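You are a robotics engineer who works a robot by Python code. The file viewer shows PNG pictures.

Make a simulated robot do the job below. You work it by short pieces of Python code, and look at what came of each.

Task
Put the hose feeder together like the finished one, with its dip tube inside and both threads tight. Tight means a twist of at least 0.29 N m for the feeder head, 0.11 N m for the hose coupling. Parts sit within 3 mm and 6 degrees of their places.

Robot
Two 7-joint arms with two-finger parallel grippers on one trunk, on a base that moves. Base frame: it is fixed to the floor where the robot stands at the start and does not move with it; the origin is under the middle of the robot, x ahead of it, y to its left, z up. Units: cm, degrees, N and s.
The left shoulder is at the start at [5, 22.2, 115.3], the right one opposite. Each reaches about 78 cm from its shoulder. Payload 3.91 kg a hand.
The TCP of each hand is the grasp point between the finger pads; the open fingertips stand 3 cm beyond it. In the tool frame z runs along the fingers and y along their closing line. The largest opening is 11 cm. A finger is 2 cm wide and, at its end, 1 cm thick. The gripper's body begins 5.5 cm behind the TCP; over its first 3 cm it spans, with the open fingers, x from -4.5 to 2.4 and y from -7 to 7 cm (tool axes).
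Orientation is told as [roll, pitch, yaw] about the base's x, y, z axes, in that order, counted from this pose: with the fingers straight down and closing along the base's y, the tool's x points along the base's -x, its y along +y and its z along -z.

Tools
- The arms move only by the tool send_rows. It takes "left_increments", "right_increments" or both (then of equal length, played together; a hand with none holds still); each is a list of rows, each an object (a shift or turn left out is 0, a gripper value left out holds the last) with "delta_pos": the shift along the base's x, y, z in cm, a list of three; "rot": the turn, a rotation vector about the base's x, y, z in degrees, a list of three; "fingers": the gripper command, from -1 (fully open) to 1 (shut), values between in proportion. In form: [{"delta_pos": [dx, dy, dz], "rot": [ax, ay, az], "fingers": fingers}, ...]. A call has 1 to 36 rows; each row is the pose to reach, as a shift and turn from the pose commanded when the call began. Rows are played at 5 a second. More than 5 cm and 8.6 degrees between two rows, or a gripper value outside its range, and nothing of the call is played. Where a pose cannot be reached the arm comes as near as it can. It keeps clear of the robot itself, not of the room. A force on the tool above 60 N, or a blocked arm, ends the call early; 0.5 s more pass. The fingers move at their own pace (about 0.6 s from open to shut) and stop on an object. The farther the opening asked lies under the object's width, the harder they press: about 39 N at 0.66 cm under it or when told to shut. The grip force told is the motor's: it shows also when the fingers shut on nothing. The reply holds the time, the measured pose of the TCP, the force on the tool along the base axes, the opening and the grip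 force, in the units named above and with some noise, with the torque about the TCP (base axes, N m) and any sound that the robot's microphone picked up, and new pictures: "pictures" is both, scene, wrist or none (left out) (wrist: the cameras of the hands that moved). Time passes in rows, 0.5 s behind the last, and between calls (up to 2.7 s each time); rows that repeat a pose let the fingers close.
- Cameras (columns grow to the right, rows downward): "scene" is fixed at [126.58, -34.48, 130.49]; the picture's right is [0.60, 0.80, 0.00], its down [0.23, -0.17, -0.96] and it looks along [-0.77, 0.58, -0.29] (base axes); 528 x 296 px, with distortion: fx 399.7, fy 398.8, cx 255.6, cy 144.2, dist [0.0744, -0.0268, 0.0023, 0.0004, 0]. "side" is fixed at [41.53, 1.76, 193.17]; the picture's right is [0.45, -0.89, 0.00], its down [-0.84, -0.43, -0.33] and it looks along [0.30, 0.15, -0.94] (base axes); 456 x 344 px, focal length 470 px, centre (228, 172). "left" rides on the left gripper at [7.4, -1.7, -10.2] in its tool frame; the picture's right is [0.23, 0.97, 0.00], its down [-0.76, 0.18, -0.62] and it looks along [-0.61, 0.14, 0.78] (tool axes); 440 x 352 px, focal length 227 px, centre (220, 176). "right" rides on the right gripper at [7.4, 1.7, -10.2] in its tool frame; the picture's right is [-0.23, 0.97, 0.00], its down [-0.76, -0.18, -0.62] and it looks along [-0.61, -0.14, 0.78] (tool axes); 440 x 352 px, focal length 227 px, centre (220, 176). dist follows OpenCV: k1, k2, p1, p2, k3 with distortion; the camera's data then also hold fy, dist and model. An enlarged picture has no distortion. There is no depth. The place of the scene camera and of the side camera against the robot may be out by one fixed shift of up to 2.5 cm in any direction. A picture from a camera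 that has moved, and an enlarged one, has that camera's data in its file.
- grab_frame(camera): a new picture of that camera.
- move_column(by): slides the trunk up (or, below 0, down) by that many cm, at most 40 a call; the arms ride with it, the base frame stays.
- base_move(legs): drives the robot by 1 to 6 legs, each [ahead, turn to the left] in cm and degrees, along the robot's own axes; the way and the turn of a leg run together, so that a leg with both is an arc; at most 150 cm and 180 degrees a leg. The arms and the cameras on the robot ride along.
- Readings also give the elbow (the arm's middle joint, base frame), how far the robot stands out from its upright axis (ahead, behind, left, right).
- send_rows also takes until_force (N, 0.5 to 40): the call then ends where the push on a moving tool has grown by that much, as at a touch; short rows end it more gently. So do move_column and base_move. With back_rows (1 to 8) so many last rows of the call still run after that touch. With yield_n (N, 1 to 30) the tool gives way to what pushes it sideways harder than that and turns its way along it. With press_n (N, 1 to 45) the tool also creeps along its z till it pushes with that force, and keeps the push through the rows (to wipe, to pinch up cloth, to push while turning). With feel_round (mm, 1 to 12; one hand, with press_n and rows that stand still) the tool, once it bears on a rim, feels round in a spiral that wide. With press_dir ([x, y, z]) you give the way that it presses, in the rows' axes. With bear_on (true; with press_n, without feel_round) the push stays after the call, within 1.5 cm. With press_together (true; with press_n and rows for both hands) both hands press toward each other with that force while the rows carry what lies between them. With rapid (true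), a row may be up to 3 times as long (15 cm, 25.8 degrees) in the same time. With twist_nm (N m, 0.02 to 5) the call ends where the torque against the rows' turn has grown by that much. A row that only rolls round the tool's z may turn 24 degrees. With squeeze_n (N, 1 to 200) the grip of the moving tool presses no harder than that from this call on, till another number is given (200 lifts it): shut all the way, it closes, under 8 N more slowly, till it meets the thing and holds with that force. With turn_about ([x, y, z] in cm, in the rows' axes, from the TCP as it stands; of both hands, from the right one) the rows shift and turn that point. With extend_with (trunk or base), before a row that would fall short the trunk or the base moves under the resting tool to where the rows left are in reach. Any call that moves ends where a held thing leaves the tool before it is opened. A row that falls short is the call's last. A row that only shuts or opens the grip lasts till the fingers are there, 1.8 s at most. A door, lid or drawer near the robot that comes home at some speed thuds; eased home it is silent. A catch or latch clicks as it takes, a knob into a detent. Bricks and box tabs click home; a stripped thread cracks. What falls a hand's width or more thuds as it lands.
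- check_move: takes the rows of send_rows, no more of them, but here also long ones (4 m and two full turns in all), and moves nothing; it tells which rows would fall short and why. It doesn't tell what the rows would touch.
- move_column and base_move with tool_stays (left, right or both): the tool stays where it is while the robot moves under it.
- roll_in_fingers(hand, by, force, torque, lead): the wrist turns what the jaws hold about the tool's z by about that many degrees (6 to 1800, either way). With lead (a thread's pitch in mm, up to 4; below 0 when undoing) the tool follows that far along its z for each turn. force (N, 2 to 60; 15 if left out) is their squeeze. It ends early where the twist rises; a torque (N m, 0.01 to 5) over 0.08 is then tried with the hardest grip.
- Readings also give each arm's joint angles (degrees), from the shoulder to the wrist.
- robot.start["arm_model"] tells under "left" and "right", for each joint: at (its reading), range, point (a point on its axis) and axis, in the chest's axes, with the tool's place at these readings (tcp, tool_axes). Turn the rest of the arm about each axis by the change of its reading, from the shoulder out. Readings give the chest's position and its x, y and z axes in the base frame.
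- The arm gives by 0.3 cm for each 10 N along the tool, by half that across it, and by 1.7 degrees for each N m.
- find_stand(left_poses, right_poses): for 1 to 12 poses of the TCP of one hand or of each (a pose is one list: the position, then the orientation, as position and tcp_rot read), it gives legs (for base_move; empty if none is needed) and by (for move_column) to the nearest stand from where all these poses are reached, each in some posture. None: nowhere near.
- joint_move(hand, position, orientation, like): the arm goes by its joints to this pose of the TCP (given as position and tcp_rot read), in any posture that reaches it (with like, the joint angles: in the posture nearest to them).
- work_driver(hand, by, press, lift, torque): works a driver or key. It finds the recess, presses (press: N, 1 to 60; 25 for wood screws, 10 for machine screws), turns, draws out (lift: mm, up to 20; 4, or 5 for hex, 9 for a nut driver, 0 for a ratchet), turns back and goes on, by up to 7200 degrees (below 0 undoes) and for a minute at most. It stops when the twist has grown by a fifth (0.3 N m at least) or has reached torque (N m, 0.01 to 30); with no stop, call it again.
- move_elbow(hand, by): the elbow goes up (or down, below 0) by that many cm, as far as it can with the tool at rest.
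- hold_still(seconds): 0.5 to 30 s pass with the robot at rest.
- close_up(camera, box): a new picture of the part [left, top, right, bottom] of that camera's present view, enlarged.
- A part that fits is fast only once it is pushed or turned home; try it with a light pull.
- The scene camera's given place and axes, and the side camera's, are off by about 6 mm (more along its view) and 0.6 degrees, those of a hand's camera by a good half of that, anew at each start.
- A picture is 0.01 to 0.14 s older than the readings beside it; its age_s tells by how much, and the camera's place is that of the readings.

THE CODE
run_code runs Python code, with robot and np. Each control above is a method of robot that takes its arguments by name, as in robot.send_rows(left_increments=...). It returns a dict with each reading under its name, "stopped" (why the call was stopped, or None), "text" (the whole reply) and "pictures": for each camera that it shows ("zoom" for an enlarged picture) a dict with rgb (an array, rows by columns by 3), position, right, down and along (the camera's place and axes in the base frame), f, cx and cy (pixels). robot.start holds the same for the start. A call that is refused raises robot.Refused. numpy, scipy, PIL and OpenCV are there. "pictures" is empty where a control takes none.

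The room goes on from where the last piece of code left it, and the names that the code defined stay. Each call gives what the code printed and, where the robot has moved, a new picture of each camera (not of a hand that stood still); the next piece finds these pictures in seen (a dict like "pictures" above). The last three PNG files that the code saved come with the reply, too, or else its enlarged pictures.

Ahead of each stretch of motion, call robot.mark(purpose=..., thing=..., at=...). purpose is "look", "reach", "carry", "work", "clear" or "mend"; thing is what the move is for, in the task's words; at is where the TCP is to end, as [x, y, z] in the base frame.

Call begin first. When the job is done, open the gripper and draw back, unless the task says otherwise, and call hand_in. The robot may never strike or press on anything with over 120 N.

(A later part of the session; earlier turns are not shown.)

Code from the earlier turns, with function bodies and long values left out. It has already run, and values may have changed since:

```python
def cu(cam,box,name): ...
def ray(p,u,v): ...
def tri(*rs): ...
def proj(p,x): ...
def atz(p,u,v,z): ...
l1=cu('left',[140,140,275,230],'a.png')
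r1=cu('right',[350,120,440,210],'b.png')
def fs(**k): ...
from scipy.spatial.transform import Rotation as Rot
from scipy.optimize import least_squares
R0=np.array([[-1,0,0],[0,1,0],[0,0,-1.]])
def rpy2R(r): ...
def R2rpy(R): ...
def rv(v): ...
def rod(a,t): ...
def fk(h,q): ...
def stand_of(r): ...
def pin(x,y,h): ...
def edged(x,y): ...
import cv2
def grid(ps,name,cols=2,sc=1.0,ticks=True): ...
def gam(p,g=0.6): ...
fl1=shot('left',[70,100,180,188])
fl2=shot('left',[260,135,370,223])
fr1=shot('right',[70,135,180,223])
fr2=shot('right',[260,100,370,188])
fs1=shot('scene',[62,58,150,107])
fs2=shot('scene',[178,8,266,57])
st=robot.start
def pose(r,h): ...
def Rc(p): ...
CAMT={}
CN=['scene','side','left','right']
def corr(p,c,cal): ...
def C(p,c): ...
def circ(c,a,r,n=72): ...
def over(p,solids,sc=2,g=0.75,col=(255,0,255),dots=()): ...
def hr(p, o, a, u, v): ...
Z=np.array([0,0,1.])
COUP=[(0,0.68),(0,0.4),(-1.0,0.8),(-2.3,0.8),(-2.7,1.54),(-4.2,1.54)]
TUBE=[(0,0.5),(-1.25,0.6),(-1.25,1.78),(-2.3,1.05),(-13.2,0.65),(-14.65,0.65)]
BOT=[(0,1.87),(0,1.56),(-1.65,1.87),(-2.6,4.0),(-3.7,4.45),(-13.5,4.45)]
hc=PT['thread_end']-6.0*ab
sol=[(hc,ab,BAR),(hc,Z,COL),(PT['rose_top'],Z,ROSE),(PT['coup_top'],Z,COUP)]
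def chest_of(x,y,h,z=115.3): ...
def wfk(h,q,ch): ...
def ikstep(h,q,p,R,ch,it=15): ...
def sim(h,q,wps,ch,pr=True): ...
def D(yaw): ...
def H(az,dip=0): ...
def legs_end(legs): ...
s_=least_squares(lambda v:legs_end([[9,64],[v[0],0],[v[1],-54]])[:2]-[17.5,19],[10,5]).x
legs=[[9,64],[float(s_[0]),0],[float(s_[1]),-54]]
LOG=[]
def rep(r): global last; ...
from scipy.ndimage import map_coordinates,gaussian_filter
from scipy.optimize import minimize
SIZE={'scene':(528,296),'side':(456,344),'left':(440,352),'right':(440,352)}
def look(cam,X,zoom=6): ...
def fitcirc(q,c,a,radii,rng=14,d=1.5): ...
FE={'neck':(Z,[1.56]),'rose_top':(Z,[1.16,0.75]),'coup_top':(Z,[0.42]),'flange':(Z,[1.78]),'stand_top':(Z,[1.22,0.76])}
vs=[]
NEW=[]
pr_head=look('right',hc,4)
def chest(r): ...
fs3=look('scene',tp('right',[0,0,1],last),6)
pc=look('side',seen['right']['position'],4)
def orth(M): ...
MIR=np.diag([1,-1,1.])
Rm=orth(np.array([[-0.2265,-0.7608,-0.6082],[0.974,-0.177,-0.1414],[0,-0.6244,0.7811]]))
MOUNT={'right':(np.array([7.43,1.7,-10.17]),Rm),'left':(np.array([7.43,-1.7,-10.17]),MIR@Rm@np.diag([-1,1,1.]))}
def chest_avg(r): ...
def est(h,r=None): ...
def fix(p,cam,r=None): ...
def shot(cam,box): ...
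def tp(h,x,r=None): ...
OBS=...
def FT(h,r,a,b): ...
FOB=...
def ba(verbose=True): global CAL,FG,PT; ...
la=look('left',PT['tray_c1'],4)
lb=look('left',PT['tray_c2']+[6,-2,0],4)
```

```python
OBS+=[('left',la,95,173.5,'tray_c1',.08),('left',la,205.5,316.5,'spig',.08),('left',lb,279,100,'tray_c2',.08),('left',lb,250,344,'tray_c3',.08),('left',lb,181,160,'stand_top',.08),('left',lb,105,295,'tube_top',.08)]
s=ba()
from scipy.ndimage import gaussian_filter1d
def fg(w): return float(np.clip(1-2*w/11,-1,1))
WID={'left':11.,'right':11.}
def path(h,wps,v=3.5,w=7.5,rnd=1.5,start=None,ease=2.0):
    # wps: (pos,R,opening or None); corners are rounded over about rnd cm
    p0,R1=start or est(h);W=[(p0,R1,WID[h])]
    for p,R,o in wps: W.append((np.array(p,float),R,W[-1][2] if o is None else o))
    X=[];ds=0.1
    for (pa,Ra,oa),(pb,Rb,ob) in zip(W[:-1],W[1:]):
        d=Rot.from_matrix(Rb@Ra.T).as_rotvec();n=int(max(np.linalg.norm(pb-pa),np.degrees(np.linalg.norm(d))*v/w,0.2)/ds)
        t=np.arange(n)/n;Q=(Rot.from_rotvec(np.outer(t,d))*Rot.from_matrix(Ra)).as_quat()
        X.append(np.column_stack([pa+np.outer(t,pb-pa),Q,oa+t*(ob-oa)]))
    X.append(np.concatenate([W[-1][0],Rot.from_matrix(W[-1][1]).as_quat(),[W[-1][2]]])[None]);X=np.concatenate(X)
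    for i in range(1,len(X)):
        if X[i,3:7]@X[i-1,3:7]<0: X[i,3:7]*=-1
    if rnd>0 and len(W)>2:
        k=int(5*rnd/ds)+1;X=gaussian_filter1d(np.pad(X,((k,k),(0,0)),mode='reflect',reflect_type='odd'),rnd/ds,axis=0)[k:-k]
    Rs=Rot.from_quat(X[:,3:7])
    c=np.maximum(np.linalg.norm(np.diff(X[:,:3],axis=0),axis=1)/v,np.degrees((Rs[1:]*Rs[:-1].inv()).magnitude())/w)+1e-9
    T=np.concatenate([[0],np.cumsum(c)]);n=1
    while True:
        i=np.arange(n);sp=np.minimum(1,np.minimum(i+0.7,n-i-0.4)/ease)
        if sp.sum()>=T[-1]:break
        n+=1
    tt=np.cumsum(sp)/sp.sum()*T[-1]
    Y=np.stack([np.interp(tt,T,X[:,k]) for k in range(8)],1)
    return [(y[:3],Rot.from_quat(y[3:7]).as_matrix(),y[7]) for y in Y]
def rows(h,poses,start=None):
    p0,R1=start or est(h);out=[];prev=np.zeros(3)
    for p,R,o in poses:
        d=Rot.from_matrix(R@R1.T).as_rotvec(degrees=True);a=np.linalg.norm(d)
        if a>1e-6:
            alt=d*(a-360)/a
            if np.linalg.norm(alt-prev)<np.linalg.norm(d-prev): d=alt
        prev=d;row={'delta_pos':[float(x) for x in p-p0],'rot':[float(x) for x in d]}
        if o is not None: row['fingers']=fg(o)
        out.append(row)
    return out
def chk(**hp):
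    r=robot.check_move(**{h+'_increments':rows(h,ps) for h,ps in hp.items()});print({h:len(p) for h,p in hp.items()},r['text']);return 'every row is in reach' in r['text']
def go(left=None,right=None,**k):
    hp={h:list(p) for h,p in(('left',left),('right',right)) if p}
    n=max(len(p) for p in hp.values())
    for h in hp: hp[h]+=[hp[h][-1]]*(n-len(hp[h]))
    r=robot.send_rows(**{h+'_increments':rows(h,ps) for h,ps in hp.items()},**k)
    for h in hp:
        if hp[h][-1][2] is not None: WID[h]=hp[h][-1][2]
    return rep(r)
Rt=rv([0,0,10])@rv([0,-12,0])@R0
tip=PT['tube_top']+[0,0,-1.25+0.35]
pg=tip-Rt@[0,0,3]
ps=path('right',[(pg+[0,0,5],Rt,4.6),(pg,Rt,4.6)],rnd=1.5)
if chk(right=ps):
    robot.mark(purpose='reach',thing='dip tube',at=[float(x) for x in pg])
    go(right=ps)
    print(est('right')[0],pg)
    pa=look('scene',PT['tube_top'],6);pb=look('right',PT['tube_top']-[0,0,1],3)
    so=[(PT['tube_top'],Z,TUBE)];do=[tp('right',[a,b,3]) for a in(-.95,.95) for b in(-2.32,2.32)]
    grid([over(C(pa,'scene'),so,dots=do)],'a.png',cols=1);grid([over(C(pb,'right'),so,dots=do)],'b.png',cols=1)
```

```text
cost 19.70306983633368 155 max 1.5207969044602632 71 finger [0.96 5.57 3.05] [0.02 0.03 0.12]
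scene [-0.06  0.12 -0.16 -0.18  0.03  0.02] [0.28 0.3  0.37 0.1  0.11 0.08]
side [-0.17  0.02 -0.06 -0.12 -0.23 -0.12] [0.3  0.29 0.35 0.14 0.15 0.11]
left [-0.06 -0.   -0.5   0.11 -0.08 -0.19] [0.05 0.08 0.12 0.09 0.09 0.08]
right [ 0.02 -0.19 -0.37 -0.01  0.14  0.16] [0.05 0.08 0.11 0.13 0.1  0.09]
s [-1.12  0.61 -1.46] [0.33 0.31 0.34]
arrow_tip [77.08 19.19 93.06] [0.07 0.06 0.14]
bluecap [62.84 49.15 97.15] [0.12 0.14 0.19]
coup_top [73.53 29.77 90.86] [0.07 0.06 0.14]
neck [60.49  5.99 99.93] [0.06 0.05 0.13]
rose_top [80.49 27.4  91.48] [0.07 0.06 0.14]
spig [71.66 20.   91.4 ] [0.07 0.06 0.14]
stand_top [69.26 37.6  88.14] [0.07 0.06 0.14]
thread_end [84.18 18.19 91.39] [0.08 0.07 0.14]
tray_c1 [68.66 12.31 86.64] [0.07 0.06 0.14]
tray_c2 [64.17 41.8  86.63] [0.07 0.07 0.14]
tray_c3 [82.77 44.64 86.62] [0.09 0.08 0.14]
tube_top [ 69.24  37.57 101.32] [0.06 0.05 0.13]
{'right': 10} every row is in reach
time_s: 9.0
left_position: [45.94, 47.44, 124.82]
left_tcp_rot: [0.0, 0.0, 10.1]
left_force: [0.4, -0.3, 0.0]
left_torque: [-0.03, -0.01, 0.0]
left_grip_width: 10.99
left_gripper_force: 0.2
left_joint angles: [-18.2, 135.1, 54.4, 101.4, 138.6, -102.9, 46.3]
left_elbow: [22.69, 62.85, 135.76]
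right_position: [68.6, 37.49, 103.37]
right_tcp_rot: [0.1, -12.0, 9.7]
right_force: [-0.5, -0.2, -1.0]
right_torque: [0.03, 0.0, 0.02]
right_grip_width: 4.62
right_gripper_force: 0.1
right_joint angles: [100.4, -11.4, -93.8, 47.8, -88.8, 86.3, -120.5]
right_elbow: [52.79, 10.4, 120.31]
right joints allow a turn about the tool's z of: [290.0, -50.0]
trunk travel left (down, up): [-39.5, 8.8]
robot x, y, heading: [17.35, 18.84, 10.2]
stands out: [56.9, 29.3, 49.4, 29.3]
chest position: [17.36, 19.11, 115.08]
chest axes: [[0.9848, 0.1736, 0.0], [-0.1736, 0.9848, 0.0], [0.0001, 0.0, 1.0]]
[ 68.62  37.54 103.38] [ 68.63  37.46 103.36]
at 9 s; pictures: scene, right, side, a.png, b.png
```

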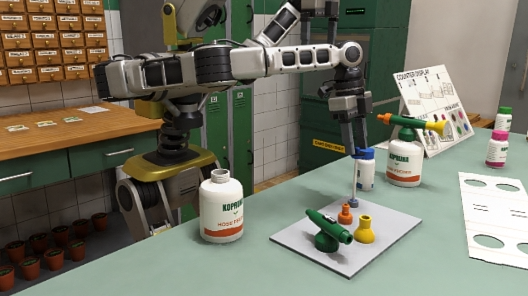

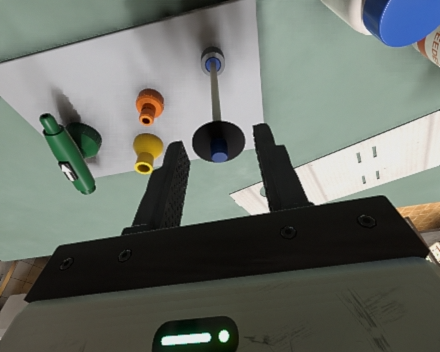

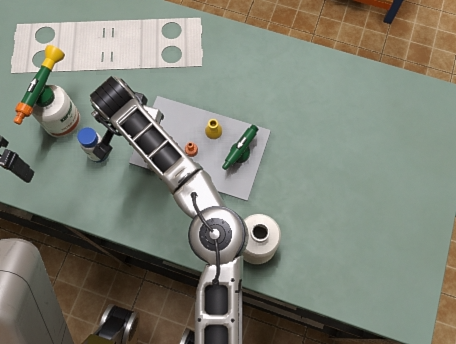

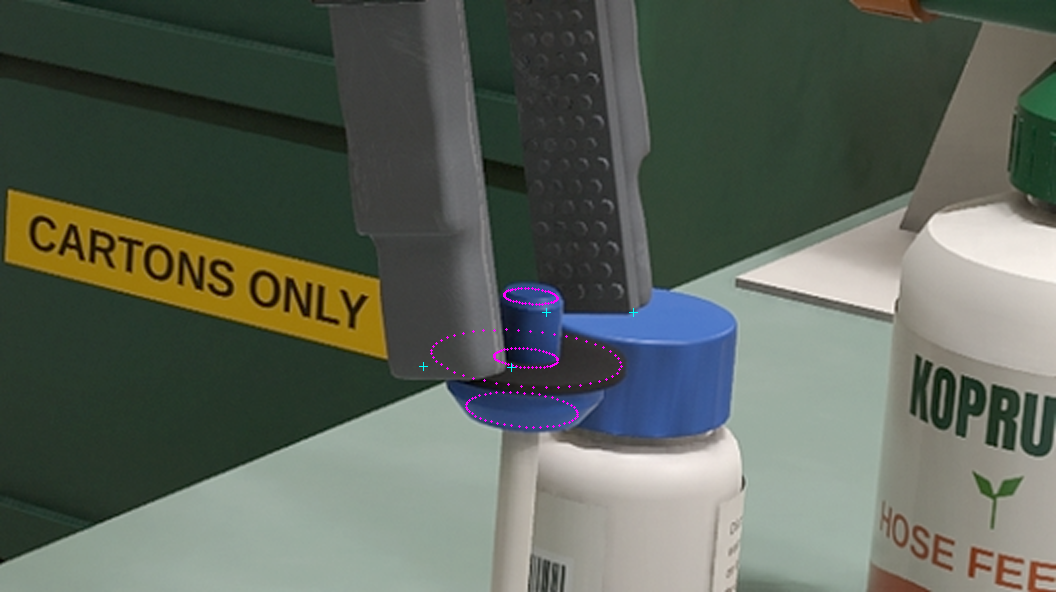

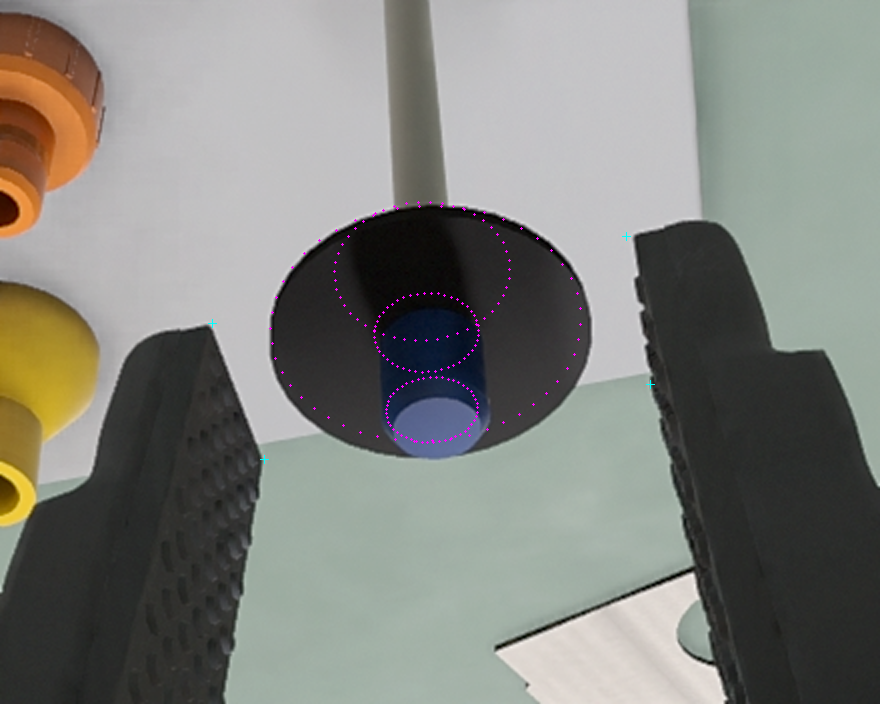

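```python
OBS+=[('right',pb,436/2,428/2,'tube_top',.06)]
for n in('rose_top','coup_top','stand_top'):
    p=look('right',PT[n],4);uv,x,sco,vis=fitcirc(C(p,'right'),PT[n],*FE[n]);print(n,x,sco);OBS.append(('right',p,*uv,n,0.07))
FOB+=[('scene',pa,628/2,313/2,(tp('right',[0,2.31-5.5,0]),est('right')[1],-1,1),.08),('scene',pa,505/2,370/2,(tp('right',[0,5.5-2.31,0]),est('right')[1],-1,-1),.08)]
ba(False);print({k:PT[k] for k in('tube_top','neck','rose_top','coup_top','tray_c1')})
pg=PT['tube_top']+[0.05,0,-0.9]-Rt@[0,0,3];print(pg-est('right')[0])
go(right=[(pg,Rt,2.2),(pg,Rt,0),(pg,Rt,0)],squeeze_n=25)
if 0.8<last['right_grip_width']<1.4 and last['right_gripper_force']>10:
    t,R=est('right');TUBE_T=R.T@(PT['tube_top']-t);TUBE_T[1]=0;TUBE_A=R.T@Z;print(TUBE_T,TUBE_A)
    Rb=rv([0,0,-60])@Rt
    top_over=PT['neck']+[0,0,14.7+1.2]
    pb_=top_over-Rb@TUBE_T
    ps=path('right',[(pg+[0,0,4.5],Rt,0),(np.array([63.2,18,pb_[2]+0.3]),rv([0,0,-35])@Rt,0),(pb_,Rb,0)],v=3,rnd=1.0)
    print(np.array([p[0] for p in ps]))
    if chk(right=ps):
        robot.mark(purpose='carry',thing='dip tube',at=[float(x) for x in PT['neck']+[0,0,1.45]-Rb@TUBE_T])
        go(right=ps)
        tt=tp('right',TUBE_T);ta=est('right')[1]@TUBE_A
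        pa=look('scene',PT['neck']+[0,0,7],3);pb=look('right',PT['neck']+[0,0,5],2)
        so=[(tt,ta,TUBE),(PT['neck'],Z,BOT[:2])]
        grid([over(C(pa,'scene'),so)],'a.png',cols=1);grid([over(C(pb,'right'),so)],'b.png',cols=1)
```

```text
rose_top [2.16 0.94 1.45] 10.331833783684534
coup_top [2.   2.6  0.87] 13.202402606473875
stand_top [-1.56  4.5   1.29] 5.910985395995662
{'tube_top': array([ 69.32,  37.58, 101.47]), 'neck': array([ 60.51,   5.99, 100.03]), 'rose_top': array([80.58, 27.4 , 91.6 ]), 'coup_top': array([73.62, 29.77, 90.98]), 'tray_c1': array([68.73, 12.3 , 86.75])}
[ 0.14 -0.07  0.13]
time_s: 11.7
left_position: [45.94, 47.44, 124.83]
left_tcp_rot: [0.0, 0.0, 10.1]
left_force: [-0.1, 0.1, -0.1]
left_mean force: [0.12, 0.08, 0.09]
left_torque: [-0.04, -0.01, -0.02]
left_grip_width: 10.99
left_gripper_force: 0.1
left_joint angles: [-18.2, 135.1, 54.4, 101.4, 138.6, -102.9, 46.3]
left_elbow: [22.69, 62.85, 135.76]
right_position: [68.84, 37.36, 103.44]
right_tcp_rot: [0.1, -12.0, 10.2]
right_force: [0.6, 0.2, -0.2]
right_mean force: [0.05, -0.02, 0.0]
right_torque: [0.01, -0.01, 0.02]
right_grip_width: 1.08
right_gripper_force: 21.2
right_joint angles: [100.5, -11.2, -93.7, 47.6, -88.7, 86.4, -121.3]
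right_elbow: [52.69, 10.41, 120.36]
right joints allow a turn about the tool's z of: [290.0, -50.0]
trunk travel left (down, up): [-39.5, 8.8]
robot x, y, heading: [17.35, 18.84, 10.2]
stands out: [57.1, 29.3, 49.4, 29.3]
chest position: [17.36, 19.11, 115.08]
chest axes: [[0.9848, 0.1736, 0.0], [-0.1736, 0.9848, 0.0], [0.0, 0.0, 1.0]]
[-0.08  0.    2.06] [-0.21  0.   -0.98]
[[ 68.81  37.41 104.5 ]
 [ 68.75  37.38 106.97]
 [ 68.21  35.56 109.01]
 [ 67.5   33.06 110.33]
 [ 66.78  30.55 111.64]
 [ 66.07  28.04 112.96]
 [ 65.35  25.54 114.27]
 [ 64.64  23.03 115.59]
 [ 63.92  20.53 116.9 ]
 [ 63.2   17.95 118.04]
 [ 62.46  15.13 118.16]
 [ 61.72  12.31 118.08]
 [ 60.99   9.48 118.01]
 [ 60.4    7.22 117.95]
 [ 60.19   6.38 117.93]]
{'right': 15} every row is in reach
time_s: 15.3
left_position: [45.94, 47.45, 124.83]
left_tcp_rot: [0.0, 0.0, 10.1]
left_force: [-0.1, 0.4, 0.2]
left_torque: [-0.01, -0.02, 0.0]
left_grip_width: 10.99
left_gripper_force: 0.1
left_joint angles: [-18.2, 135.1, 54.4, 101.4, 138.6, -102.9, 46.3]
left_elbow: [22.69, 62.85, 135.76]
right_position: [60.24, 6.45, 118.01]
right_tcp_rot: [-0.3, -11.9, -50.1]
right_force: [-1.0, 0.4, -0.6]
right_torque: [0.02, -0.01, -0.02]
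right_grip_width: 1.08
right_gripper_force: 20.3
right_joint angles: [132.8, 40.9, -103.0, 102.5, -66.0, 104.9, -61.6]
right_elbow: [46.65, -16.72, 130.93]
right joints allow a turn about the tool's z of: [250.0, -110.0]
trunk travel left (down, up): [-39.5, 8.8]
robot x, y, heading: [17.35, 18.84, 10.2]
stands out: [45.5, 29.3, 49.5, 46.9]
chest position: [17.36, 19.13, 115.09]
chest axes: [[0.9848, 0.1736, -0.0001], [-0.1736, 0.9848, -0.0001], [0.0, 0.0001, 1.0]]
at 15 s; pictures: scene, right, side, a.png, b.png
```

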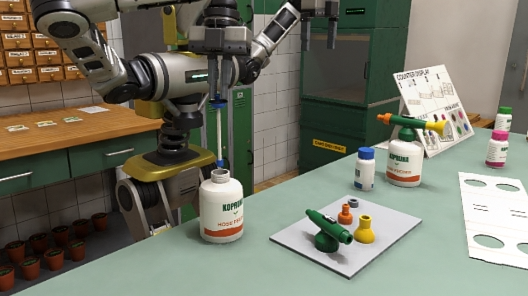

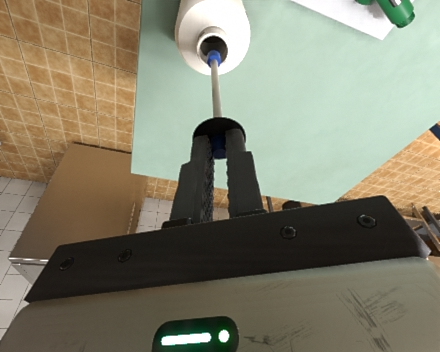

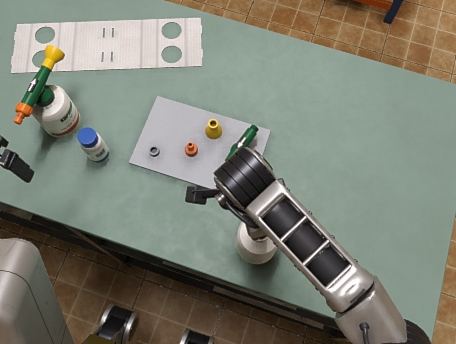

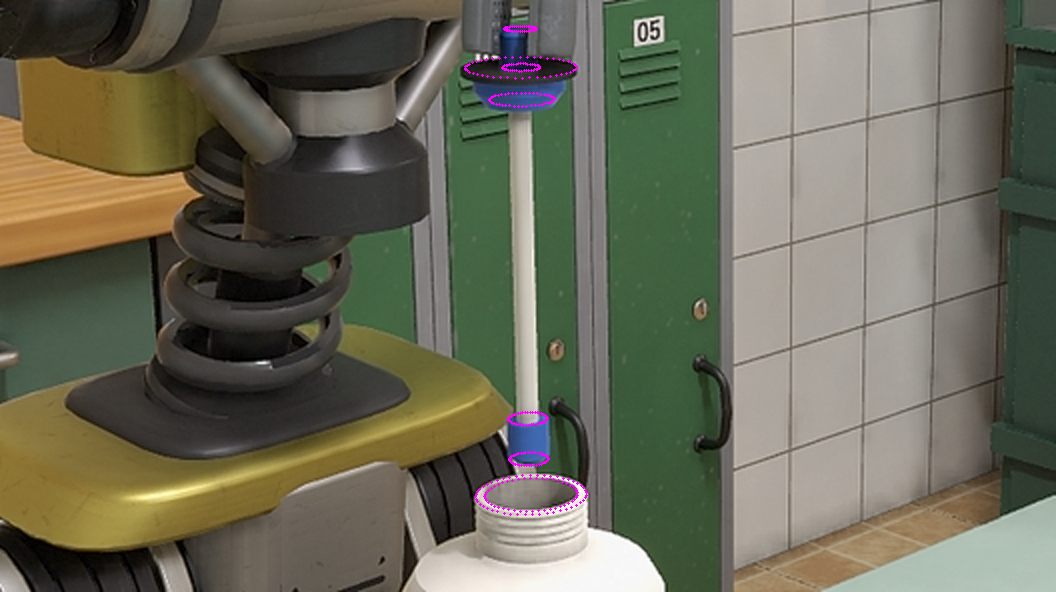

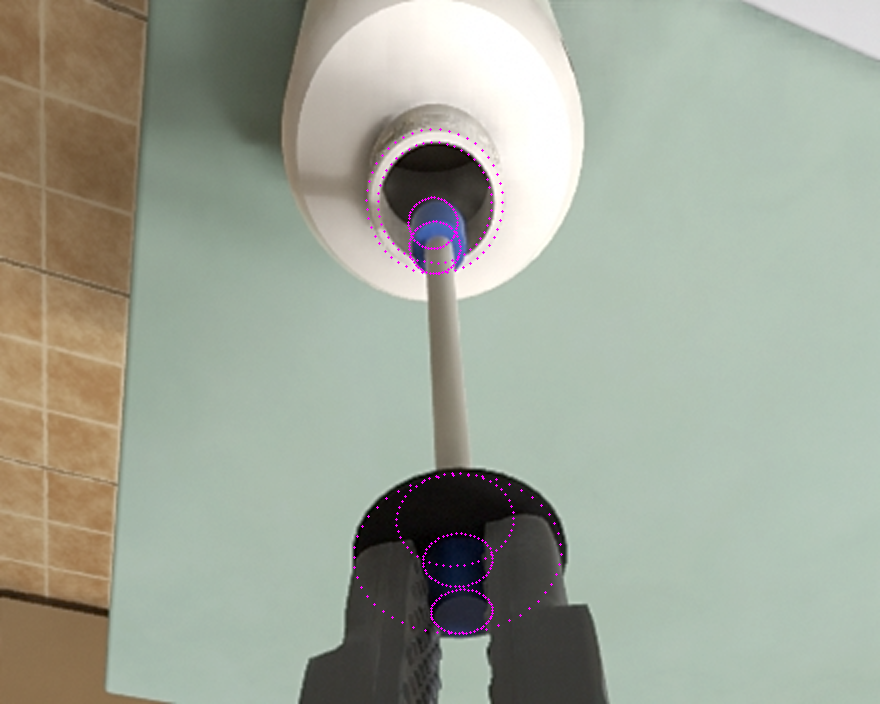

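```python
pn=look('scene',PT['neck']-[0,0,0.8],6);pth=look('scene',PT['thread_end'],6)
def crop(p,X,cam,w,h,sc):
    u,v=proj(C(p,cam),X);u=int(u);v=int(v)
    return cv2.resize(gam(p,.8)[max(v-h,0):v+h,max(u-w,0):u+w],None,fx=sc,fy=sc,interpolation=cv2.INTER_CUBIC)
grid([crop(pn,PT['neck']-[0,0,0.9],'scene',70,55,4),crop(pth,PT['thread_end'],'scene',70,55,4)],'c.png')
print('px per cm',pn['f']/((PT['neck']-C(pn,'scene')['position'])@pn['along'])*4,pth['f']/((PT['thread_end']-C(pn,'scene')['position'])@pn['along'])*4)
OBS.append(('right',pb,434/2,199/2,'neck',.07));ba(False);print(PT['neck'])
pe=PT['neck']+[0,0,1.52]-Rb@TUBE_T
ps=path('right',[(pe,Rb,0)],v=2.2,ease=3)
go(right=ps)
pa=look('scene',PT['neck']+[0,0,0.5],6);pb=look('right',PT['neck'],3)
so=[(PT['neck'],Z,BOT[:1])]
grid([over(C(pa,'scene'),so)],'a.png',cols=1);grid([over(C(pb,'right'),so)],'b.png',cols=1)
```

```text
px per cm 118.01939512276124 132.39526373493106
[60.5   6.03 99.95]
time_s: 17.6
left_position: [45.93, 47.45, 124.83]
left_tcp_rot: [0.0, 0.0, 10.1]
left_force: [0.5, 1.0, 0.6]
left_torque: [0.0, 0.02, 0.01]
left_grip_width: 10.99
left_gripper_force: 0.0
left_joint angles: [-18.2, 135.0, 54.3, 101.5, 138.6, -102.8, 46.4]
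left_elbow: [22.87, 62.76, 136.19]
right_position: [60.27, 6.27, 103.57]
right_tcp_rot: [0.3, -11.8, -50.1]
right_force: [-0.5, -0.2, -0.5]
right_torque: [0.0, 0.02, -0.01]
right_grip_width: 1.08
right_gripper_force: 20.2
right_joint angles: [119.3, 45.2, -110.8, 116.7, -81.1, 88.9, -52.8]
right_elbow: [48.77, -17.99, 125.25]
right joints allow a turn about the tool's z of: [230.0, -120.0]
trunk travel left (down, up): [-39.5, 8.8]
robot x, y, heading: [17.35, 18.84, 10.2]
stands out: [45.4, 29.3, 49.5, 48.7]
chest position: [17.38, 19.02, 115.23]
chest axes: [[0.9848, 0.1736, 0.0001], [-0.1736, 0.9848, -0.0001], [-0.0001, 0.0001, 1.0]]
at 18 s; pictures: scene, right, side, c.png, a.png, b.png
```

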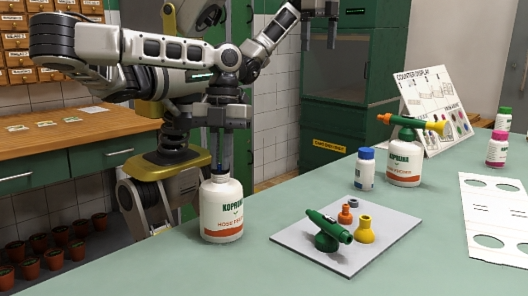

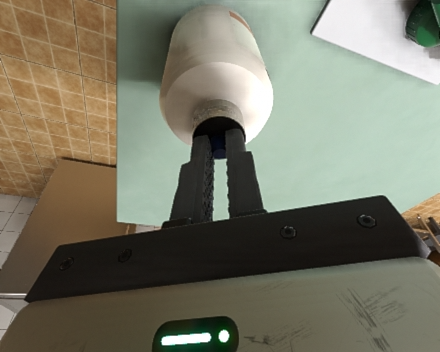

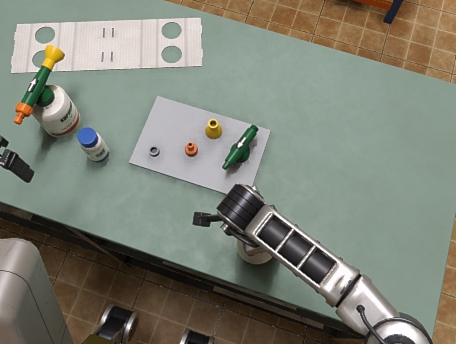

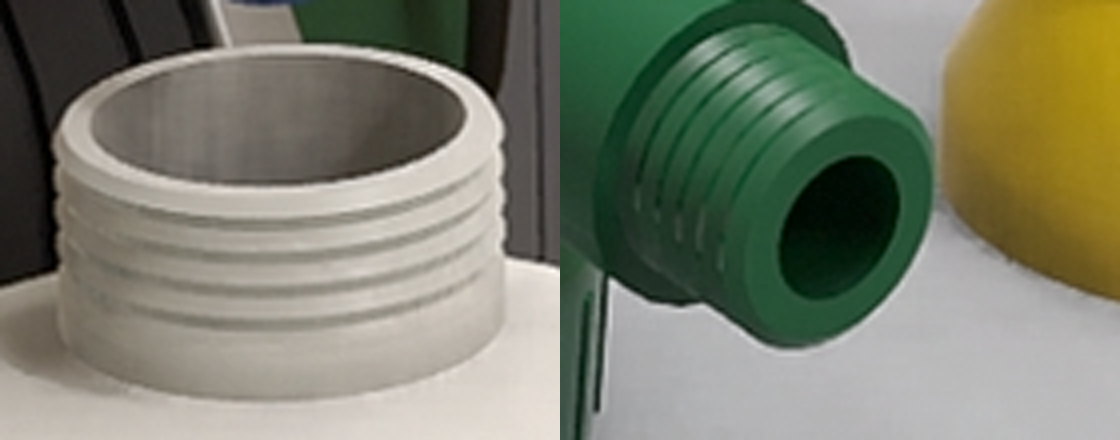

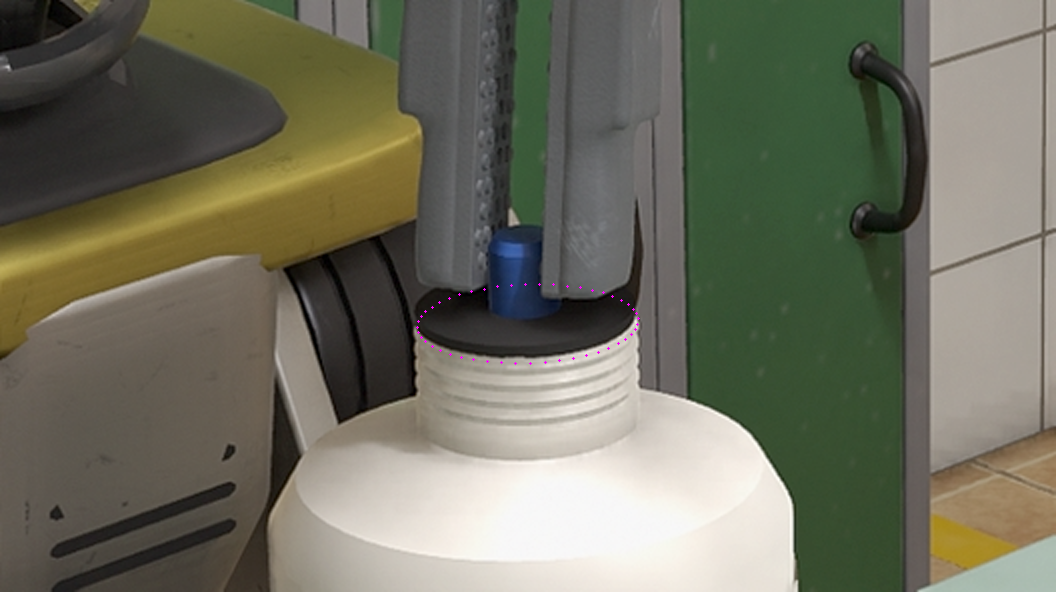

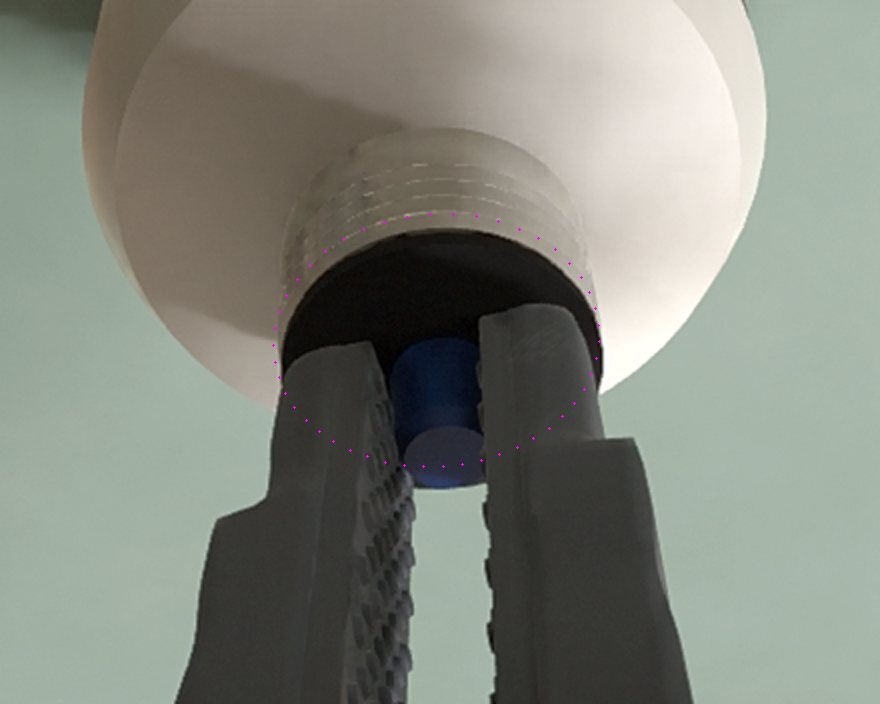

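```python
t,R=est('right')
pw=np.array([66.5,8.5,107.5])
ps=[(t,R,3.0),(t,R,3.6)]
WID['right']=3.6
ps+=path('right',[(t+[0,0,3.8],R,4.2),(pw,D(-100),5.5)],rnd=1.0,w=8.3)
if chk(right=ps):
    robot.mark(purpose='clear',thing='dip tube',at=[float(x) for x in pw])
    go(right=ps,squeeze_n=200)
ch=chest_avg(last)
q0=np.array(last['left_joint angles'])
for yaw in (0,):
  for seed in ([95,5,-95,50,95,-100,35],[80,5,-75,50,80,-105,35]):
    ql,e=ikstep('left',seed,np.array([68,34,108.]),D(yaw),ch,100);print(ql,e,wfk('left',ql,ch)[2][3])
    for a in np.linspace(0,1,9):
        p,R,pp,_=wfk('left',q0+(ql-q0)*a,ch);print(round(a,2),p,R[:,2],pp[3])
pa=look('scene',PT['neck']+[0,0,0.5],6);grid([over(C(pa,'scene'),[])],'a.png',cols=1)
```

```text
{'right': 11} every row is in reach
time_s: 20.5
left_position: [45.93, 47.43, 124.83]
left_tcp_rot: [0.0, 0.0, 10.1]
left_force: [0.6, 0.0, -0.5]
left_torque: [-0.02, 0.02, -0.03]
left_grip_width: 10.99
left_gripper_force: 0.1
left_joint angles: [-18.2, 135.0, 54.3, 101.7, 138.5, -102.6, 46.4]
left_elbow: [22.91, 62.92, 135.91]
right_position: [66.42, 8.43, 107.43]
right_tcp_rot: [-0.2, 0.0, -100.0]
right_force: [-0.4, -0.5, 0.0]
right_torque: [-0.01, 0.01, 0.02]
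right_grip_width: 5.49
right_gripper_force: 0.1
right_joint angles: [119.1, 39.4, -109.9, 93.3, -67.9, 88.4, -20.3]
right_elbow: [50.33, -15.37, 126.84]
right joints allow a turn about the tool's z of: [200.0, -150.0]
trunk travel left (down, up): [-39.5, 8.8]
robot x, y, heading: [17.35, 18.84, 10.2]
stands out: [53.0, 29.3, 49.5, 46.7]
chest position: [17.33, 18.94, 115.24]
chest axes: [[0.9848, 0.1736, 0.0001], [-0.1736, 0.9848, 0.0002], [-0.0001, -0.0002, 1.0]]
[102.84  13.44 -88.03  64.92  99.35 -99.71  42.5 ] 0.001997332311732977 [ 45.77  51.69 121.81]
0.0 [ 46.06  47.42 124.7 ] [ 0.  0. -1.] [ 22.88  62.8  135.91]
0.12 [ 44.8   58.41 125.27] [ 0.16 -0.16 -0.97] [ 16.45  67.08 130.91]
0.25 [ 43.64  66.33 121.14] [ 0.28 -0.34 -0.9 ] [ 13.59  70.04 123.54]
0.38 [ 45.55  69.1  114.23] [ 0.32 -0.51 -0.8 ] [ 15.12  71.45 115.87]
0.5 [ 50.88  66.13 107.9 ] [ 0.25 -0.65 -0.71] [ 20.6   71.12 110.09]
0.62 [ 57.47  58.53 104.49] [ 0.11 -0.71 -0.7 ] [ 28.48  68.9  107.82]
0.75 [ 62.77  48.79 104.04] [-0.05 -0.63 -0.78] [ 36.6   64.78 109.61]
0.88 [ 65.93  39.91 105.34] [-0.11 -0.38 -0.92] [ 42.84  58.92 114.8 ]
1.0 [ 68.  34. 108.] [ 0. -0. -1.] [ 45.77  51.69 121.81]
[  92.05   11.23  -68.28   64.95   82.18 -110.83   42.66] 0.007152594711080454 [ 46.78  50.85 117.  ]
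0.0 [ 46.06  47.42 124.7 ] [ 0.  0. -1.] [ 22.88  62.8  135.91]
0.12 [ 44.79  58.69 125.44] [ 0.16 -0.13 -0.98] [ 16.75  67.18 130.79]
0.25 [ 43.3   67.11 121.42] [ 0.27 -0.27 -0.92] [ 13.93  70.14 123.39]
0.38 [ 44.58  70.7  114.32] [ 0.3  -0.43 -0.85] [ 15.21  71.46 115.57]
0.5 [ 49.38  68.74 107.39] [ 0.25 -0.56 -0.79] [ 20.3   70.99 109.29]
0.62 [ 56.05  62.01 103.24] [ 0.12 -0.63 -0.77] [ 27.9   68.6  106.14]
0.75 [ 62.12  52.47 102.58] [-0.02 -0.56 -0.83] [ 36.11  64.3  106.78]
0.88 [ 66.07  42.51 104.51] [-0.09 -0.35 -0.93] [ 42.91  58.26 110.83]
1.0 [ 67.99  34.   108.  ] [ 0.  0. -1.] [ 46.78  50.85 117.  ]
at 20 s; pictures: scene, right, side, a.png
```

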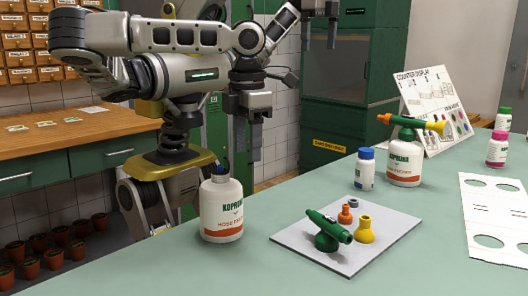

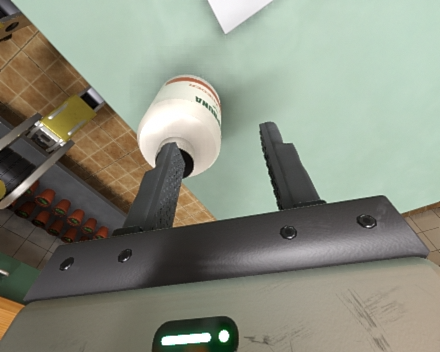

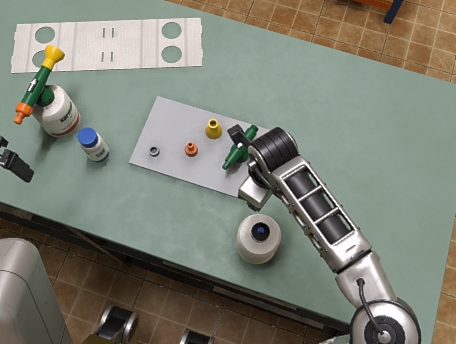

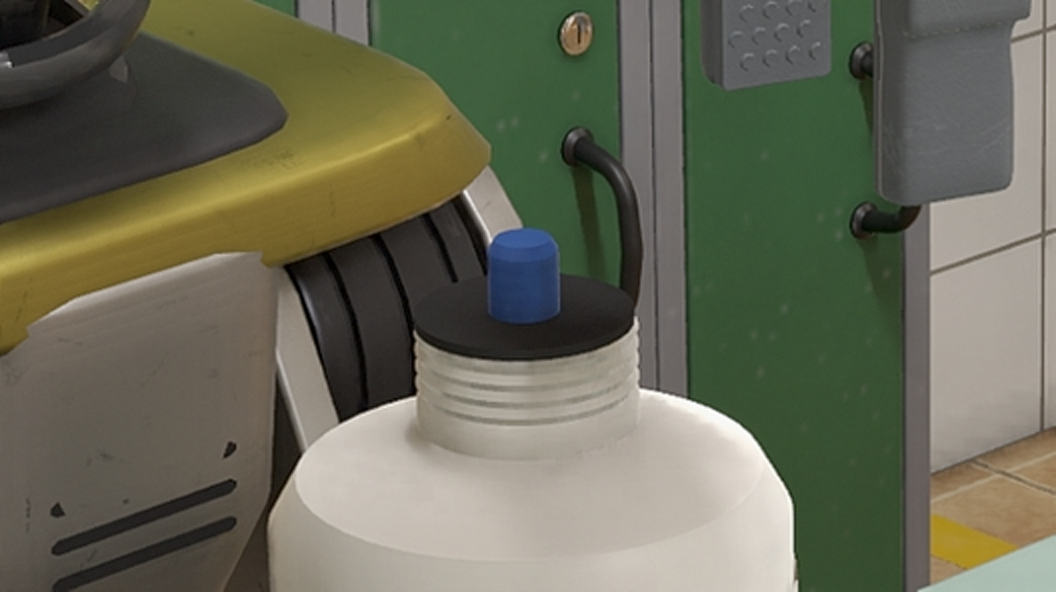

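```python
pd_=shot('scene',[370,55,500,170]);q=C(pd_,'scene')
grid([over(q,[])],'a.png',cols=1)
pl=fix(robot.grab_frame(camera='left')['pictures']['left'],'left');grid([over(C(pl,'left'),[])],'b.png',cols=1)
for uv in [(335,166),(380,99),(440,190),(440,114),(410,113)]: print(uv,atz(C(pl,'left'),*uv,86),atz(C(pl,'left'),*uv,100))
for tgt in ([66,36,116],[64,38,120],[60,40,124]):
    ql,e=ikstep('left',[100,5,-95,50,100,-100,35],np.array(tgt,float),D(0),ch,100);print(ql,e)
    for a in np.linspace(0,1,9):
        p,R,pp,_=wfk('left',q0+(ql-q0)*a,ch);print(round(a,2),p,pp[5],pp[3])
```

```text
(335, 166) [59.63 86.68 86.  ] [ 53.69  74.64 100.  ]
(380, 99) [41.36 83.26 86.  ] [ 40.61  72.2  100.  ]
(440, 190) [ 54.33 120.64  86.  ] [ 49.9   98.97 100.  ]
(440, 114) [38.52 98.52 86.  ] [ 38.57  83.13 100.  ]
(410, 113) [41.05 92.06 86.  ] [ 40.38  78.5  100.  ]
[ 111.82   15.6   -87.18   63.67  105.55 -106.81   40.91] 0.0002981939451452781
0.0 [ 46.06  47.42 124.7 ] [ 46.03  47.41 143.7 ] [ 22.88  62.8  135.91]
0.12 [ 44.28  58.19 125.94] [ 41.13  61.29 144.42] [ 16.16  66.96 131.08]
0.25 [ 42.73  65.93 122.58] [ 37.28  72.53 139.55] [ 13.22  69.89 123.81]
0.38 [ 44.46  68.78 116.61] [ 38.29  78.87 131.49] [ 14.86  71.4  116.35]
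0.5 [ 49.74  66.22 111.44] [ 44.85  79.04 124.58] [ 20.55  71.27 111.05]
0.62 [ 56.3   59.24 109.27] [ 54.25  73.07 122.14] [ 28.53  69.3  109.57]
0.75 [ 61.53  50.15 110.02] [ 62.39  62.29 124.61] [ 36.44  65.4  112.34]
0.88 [ 64.49  41.72 112.39] [ 66.4   49.06 129.81] [ 42.06  59.69 118.48]
1.0 [ 66.  36. 116.] [ 66.  36. 135.] [ 44.02  52.5  126.15]
[ 115.33   18.68  -84.58   64.93  107.14 -111.87   40.74] 0.005163848536833577
0.0 [ 46.06  47.42 124.7 ] [ 46.03  47.41 143.7 ] [ 22.88  62.8  135.91]
0.12 [ 43.97  57.98 126.29] [ 40.86  60.9  144.8 ] [ 16.06  66.82 131.27]
0.25 [ 42.1   65.59 123.41] [ 36.72  71.93 140.5 ] [ 13.    69.73 124.19]
0.38 [ 43.47  68.59 118.03] [ 37.35  78.42 133.1 ] [ 14.51  71.33 116.93]
0.5 [ 48.4   66.53 113.42] [ 43.5   79.11 126.79] [ 20.04  71.4  111.83]
0.62 [ 54.74  60.28 111.75] [ 52.57  73.85 124.87] [ 27.85  69.72 110.54]
0.75 [ 59.9   51.86 113.  ] [ 60.54  63.77 127.79] [ 35.56  66.16 113.52]
0.88 [ 62.81  43.79 115.92] [ 64.49  50.99 133.43] [ 40.96  60.78 119.86]
1.0 [ 64.  38. 120.] [ 64.  38. 139.] [ 42.67  53.85 127.71]
[ 121.87   24.32  -85.71   70.8   113.59 -115.     42.91] 0.009331134159175445
0.0 [ 46.06  47.42 124.7 ] [ 46.03  47.41 143.7 ] [ 22.88  62.8  135.91]
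0.12 [ 43.52  57.43 126.52] [ 40.58  60.19 145.09] [ 15.87  66.59 131.6 ]
0.25 [ 41.3   64.52 124.23] [ 36.17  70.7  141.44] [ 12.59  69.43 124.83]
0.38 [ 42.23  67.36 119.71] [ 36.36  77.05 134.96] [ 13.84  71.16 117.87]
0.5 [ 46.56  65.63 116.01] [ 41.84  78.03 129.61] [ 19.07  71.56 113.08]
0.62 [ 52.23  60.11 115.07] [ 50.12  73.44 128.45] [ 26.51  70.35 112.12]
0.75 [ 56.82  52.58 116.79] [ 57.34  64.2  131.81] [ 33.8   67.37 115.39]
0.88 [ 59.28  45.26 119.95] [ 60.74  52.25 137.56] [ 38.71  62.58 122.01]
1.0 [ 60.  40. 124.] [ 60.  40. 143.] [ 39.89  56.2  130.08]
at 20 s; pictures: a.png, b.png
```

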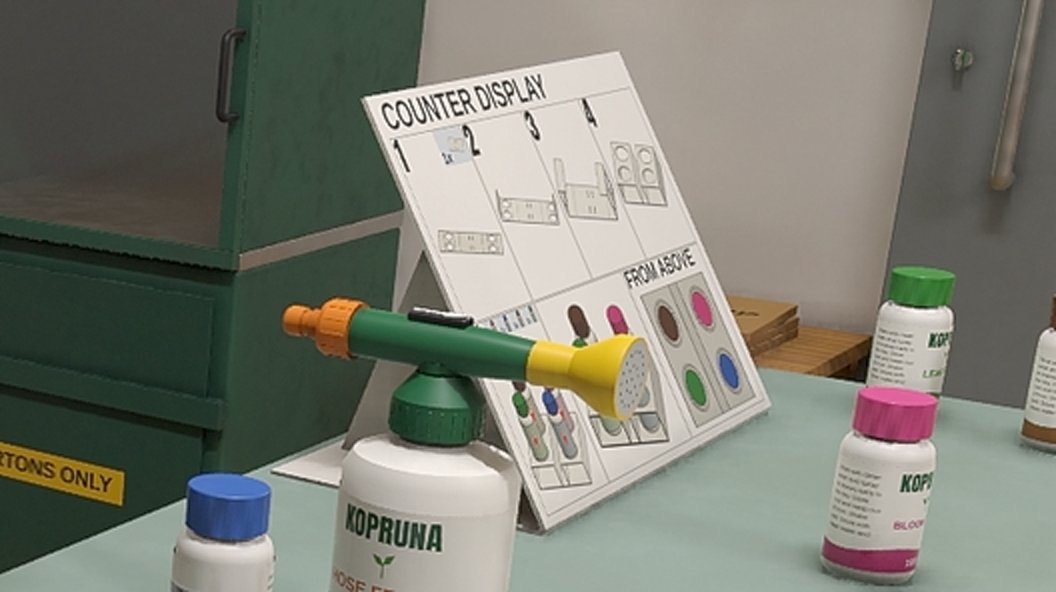

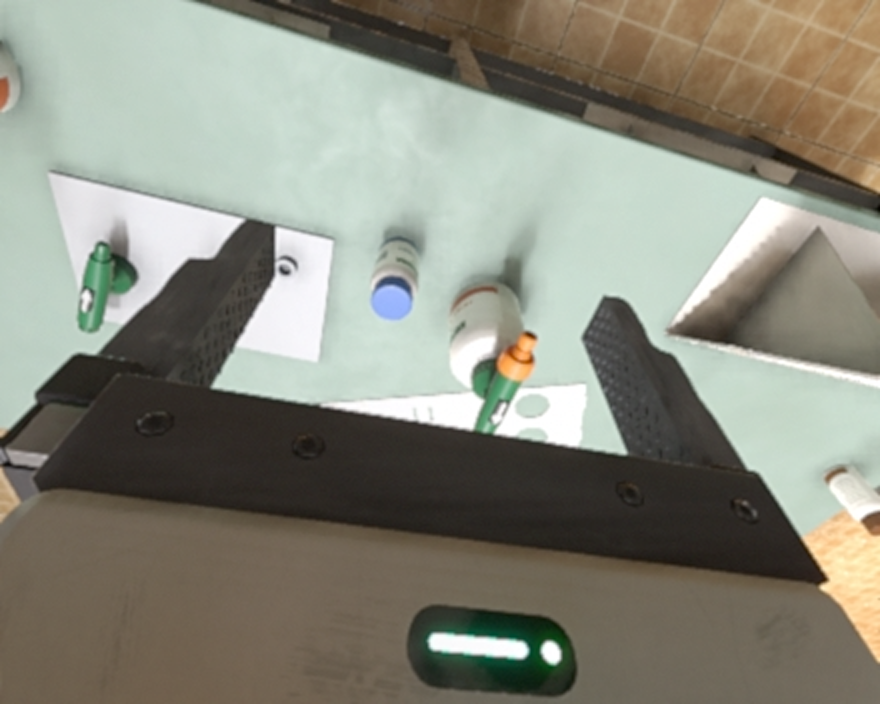

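```python
robot.mark(purpose='reach',thing='hose coupling',at=[73.6,29.8,90.2])
try:
    rep(robot.joint_move(hand='left',position=[64,38,120],orientation=[0,0,0],like=[119,18,-92,65,112,-108,41]))
except robot.Refused as e: print('refused',e)
```

```text
time_s: 26.4
left_position: [64.07, 37.89, 119.95]
left_tcp_rot: [0.2, 0.1, -0.2]
left_force: [-0.4, 1.0, 0.5]
left_torque: [0.02, -0.02, 0.04]
left_grip_width: 10.99
left_gripper_force: 0.0
left_joint angles: [119.4, 18.8, -92.4, 65.2, 112.8, -108.0, 39.2]
left_elbow: [41.99, 53.76, 129.26]
right_position: [66.54, 8.39, 107.52]
right_tcp_rot: [-0.1, -0.2, -99.8]
right_force: [0.6, 0.2, 0.0]
right_torque: [0.0, 0.07, -0.01]
right_grip_width: 5.49
right_gripper_force: 0.1
right_joint angles: [119.5, 39.2, -110.5, 93.1, -67.6, 88.3, -20.6]
right_elbow: [50.33, -15.21, 126.57]
trunk travel left (down, up): [-39.5, 8.8]
robot x, y, heading: [17.35, 18.84, 10.2]
stands out: [54.0, 29.3, 36.3, 46.7]
chest position: [17.34, 18.95, 115.26]
chest axes: [[0.9848, 0.1736, 0.0], [-0.1736, 0.9848, 0.0], [0.0, 0.0, 1.0]]
at 26 s; pictures: scene, left, side
```

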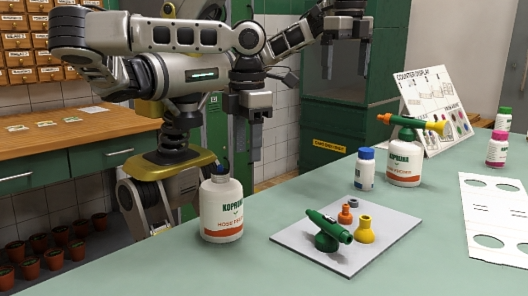

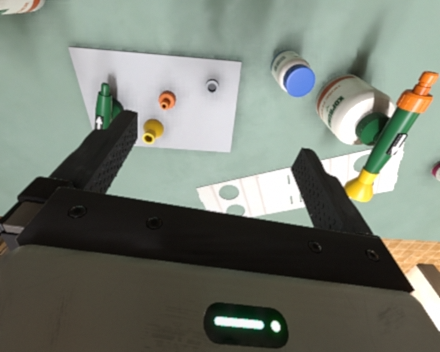

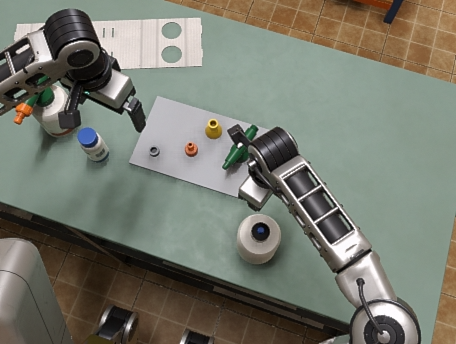

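```python
for n in('rose_top','coup_top','stand_top'):
    p=look('left',PT[n],4);uv,x,sco,vis=fitcirc(C(p,'left'),PT[n],*FE[n]);print(n,x,sco);OBS.append(('left',p,*uv,n,0.08))
ba(False);print({k:PT[k] for k in('neck','rose_top','coup_top','tray_c1')})
pc_=np.array([*PT['coup_top'][:2],PT['tray_c1'][2]+3.38])
ps=path('left',[(pc_+[0,0,7],D(35),5.2),(pc_,D(35),5.0)],v=4,rnd=1.5,ease=2.5)
if chk(left=ps):
    go(left=ps);print(est('left')[0]-pc_)
    pa=look('scene',PT['coup_top']-[0,0,2],6);pb=look('left',PT['coup_top']-[0,0,2],3)
    so=[(PT['coup_top'],Z,COUP)];do=[tp('left',[a,b,3.05]) for a in(-.95,.95) for b in(-2.55,2.55)]
    grid([over(C(pa,'scene'),so,dots=do)],'a.png',cols=1);grid([over(C(pb,'left'),so,dots=do)],'b.png',cols=1)
```

```text
rose_top [1.28 1.14 1.18] 10.70683448174867
coup_top [ 1.09  1.9  -0.87] 13.196035118346094
stand_top [0.57 2.86 1.72] 7.613138174708742
{'neck': array([60.51,  6.03, 99.93]), 'rose_top': array([80.62, 27.43, 91.53]), 'coup_top': array([73.66, 29.8 , 90.9 ]), 'tray_c1': array([68.76, 12.31, 86.69])}
{'left': 11} every row is in reach
time_s: 29.0
left_position: [73.66, 29.68, 90.25]
left_tcp_rot: [-0.3, 0.0, 35.0]
left_force: [0.4, -0.9, 0.9]
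left_torque: [0.02, -0.01, -0.03]
left_grip_width: 5.04
left_gripper_force: 0.1
left_joint angles: [88.8, -4.2, -105.9, 37.7, 102.0, -79.1, 66.0]
left_elbow: [48.11, 43.05, 114.07]
right_position: [66.54, 8.39, 107.52]
right_tcp_rot: [-0.1, -0.2, -99.8]
right_force: [0.0, 0.4, 0.8]
right_torque: [-0.02, -0.01, 0.04]
right_grip_width: 5.49
right_gripper_force: 0.0
right_joint angles: [119.5, 39.1, -110.4, 93.1, -67.6, 88.4, -20.7]
right_elbow: [50.19, -15.32, 126.64]
left joints allow a turn about the tool's z of: [230.0, -110.0]
trunk travel left (down, up): [-39.5, 8.8]
robot x, y, heading: [17.35, 18.84, 10.2]
stands out: [62.0, 29.3, 29.3, 46.6]
chest position: [17.3, 19.04, 115.34]
chest axes: [[0.9848, 0.1736, 0.0], [-0.1736, 0.9848, 0.0], [0.0, 0.0, 1.0]]
[-0.01 -0.01  0.15]
at 29 s; pictures: scene, left, side, a.png, b.png
```

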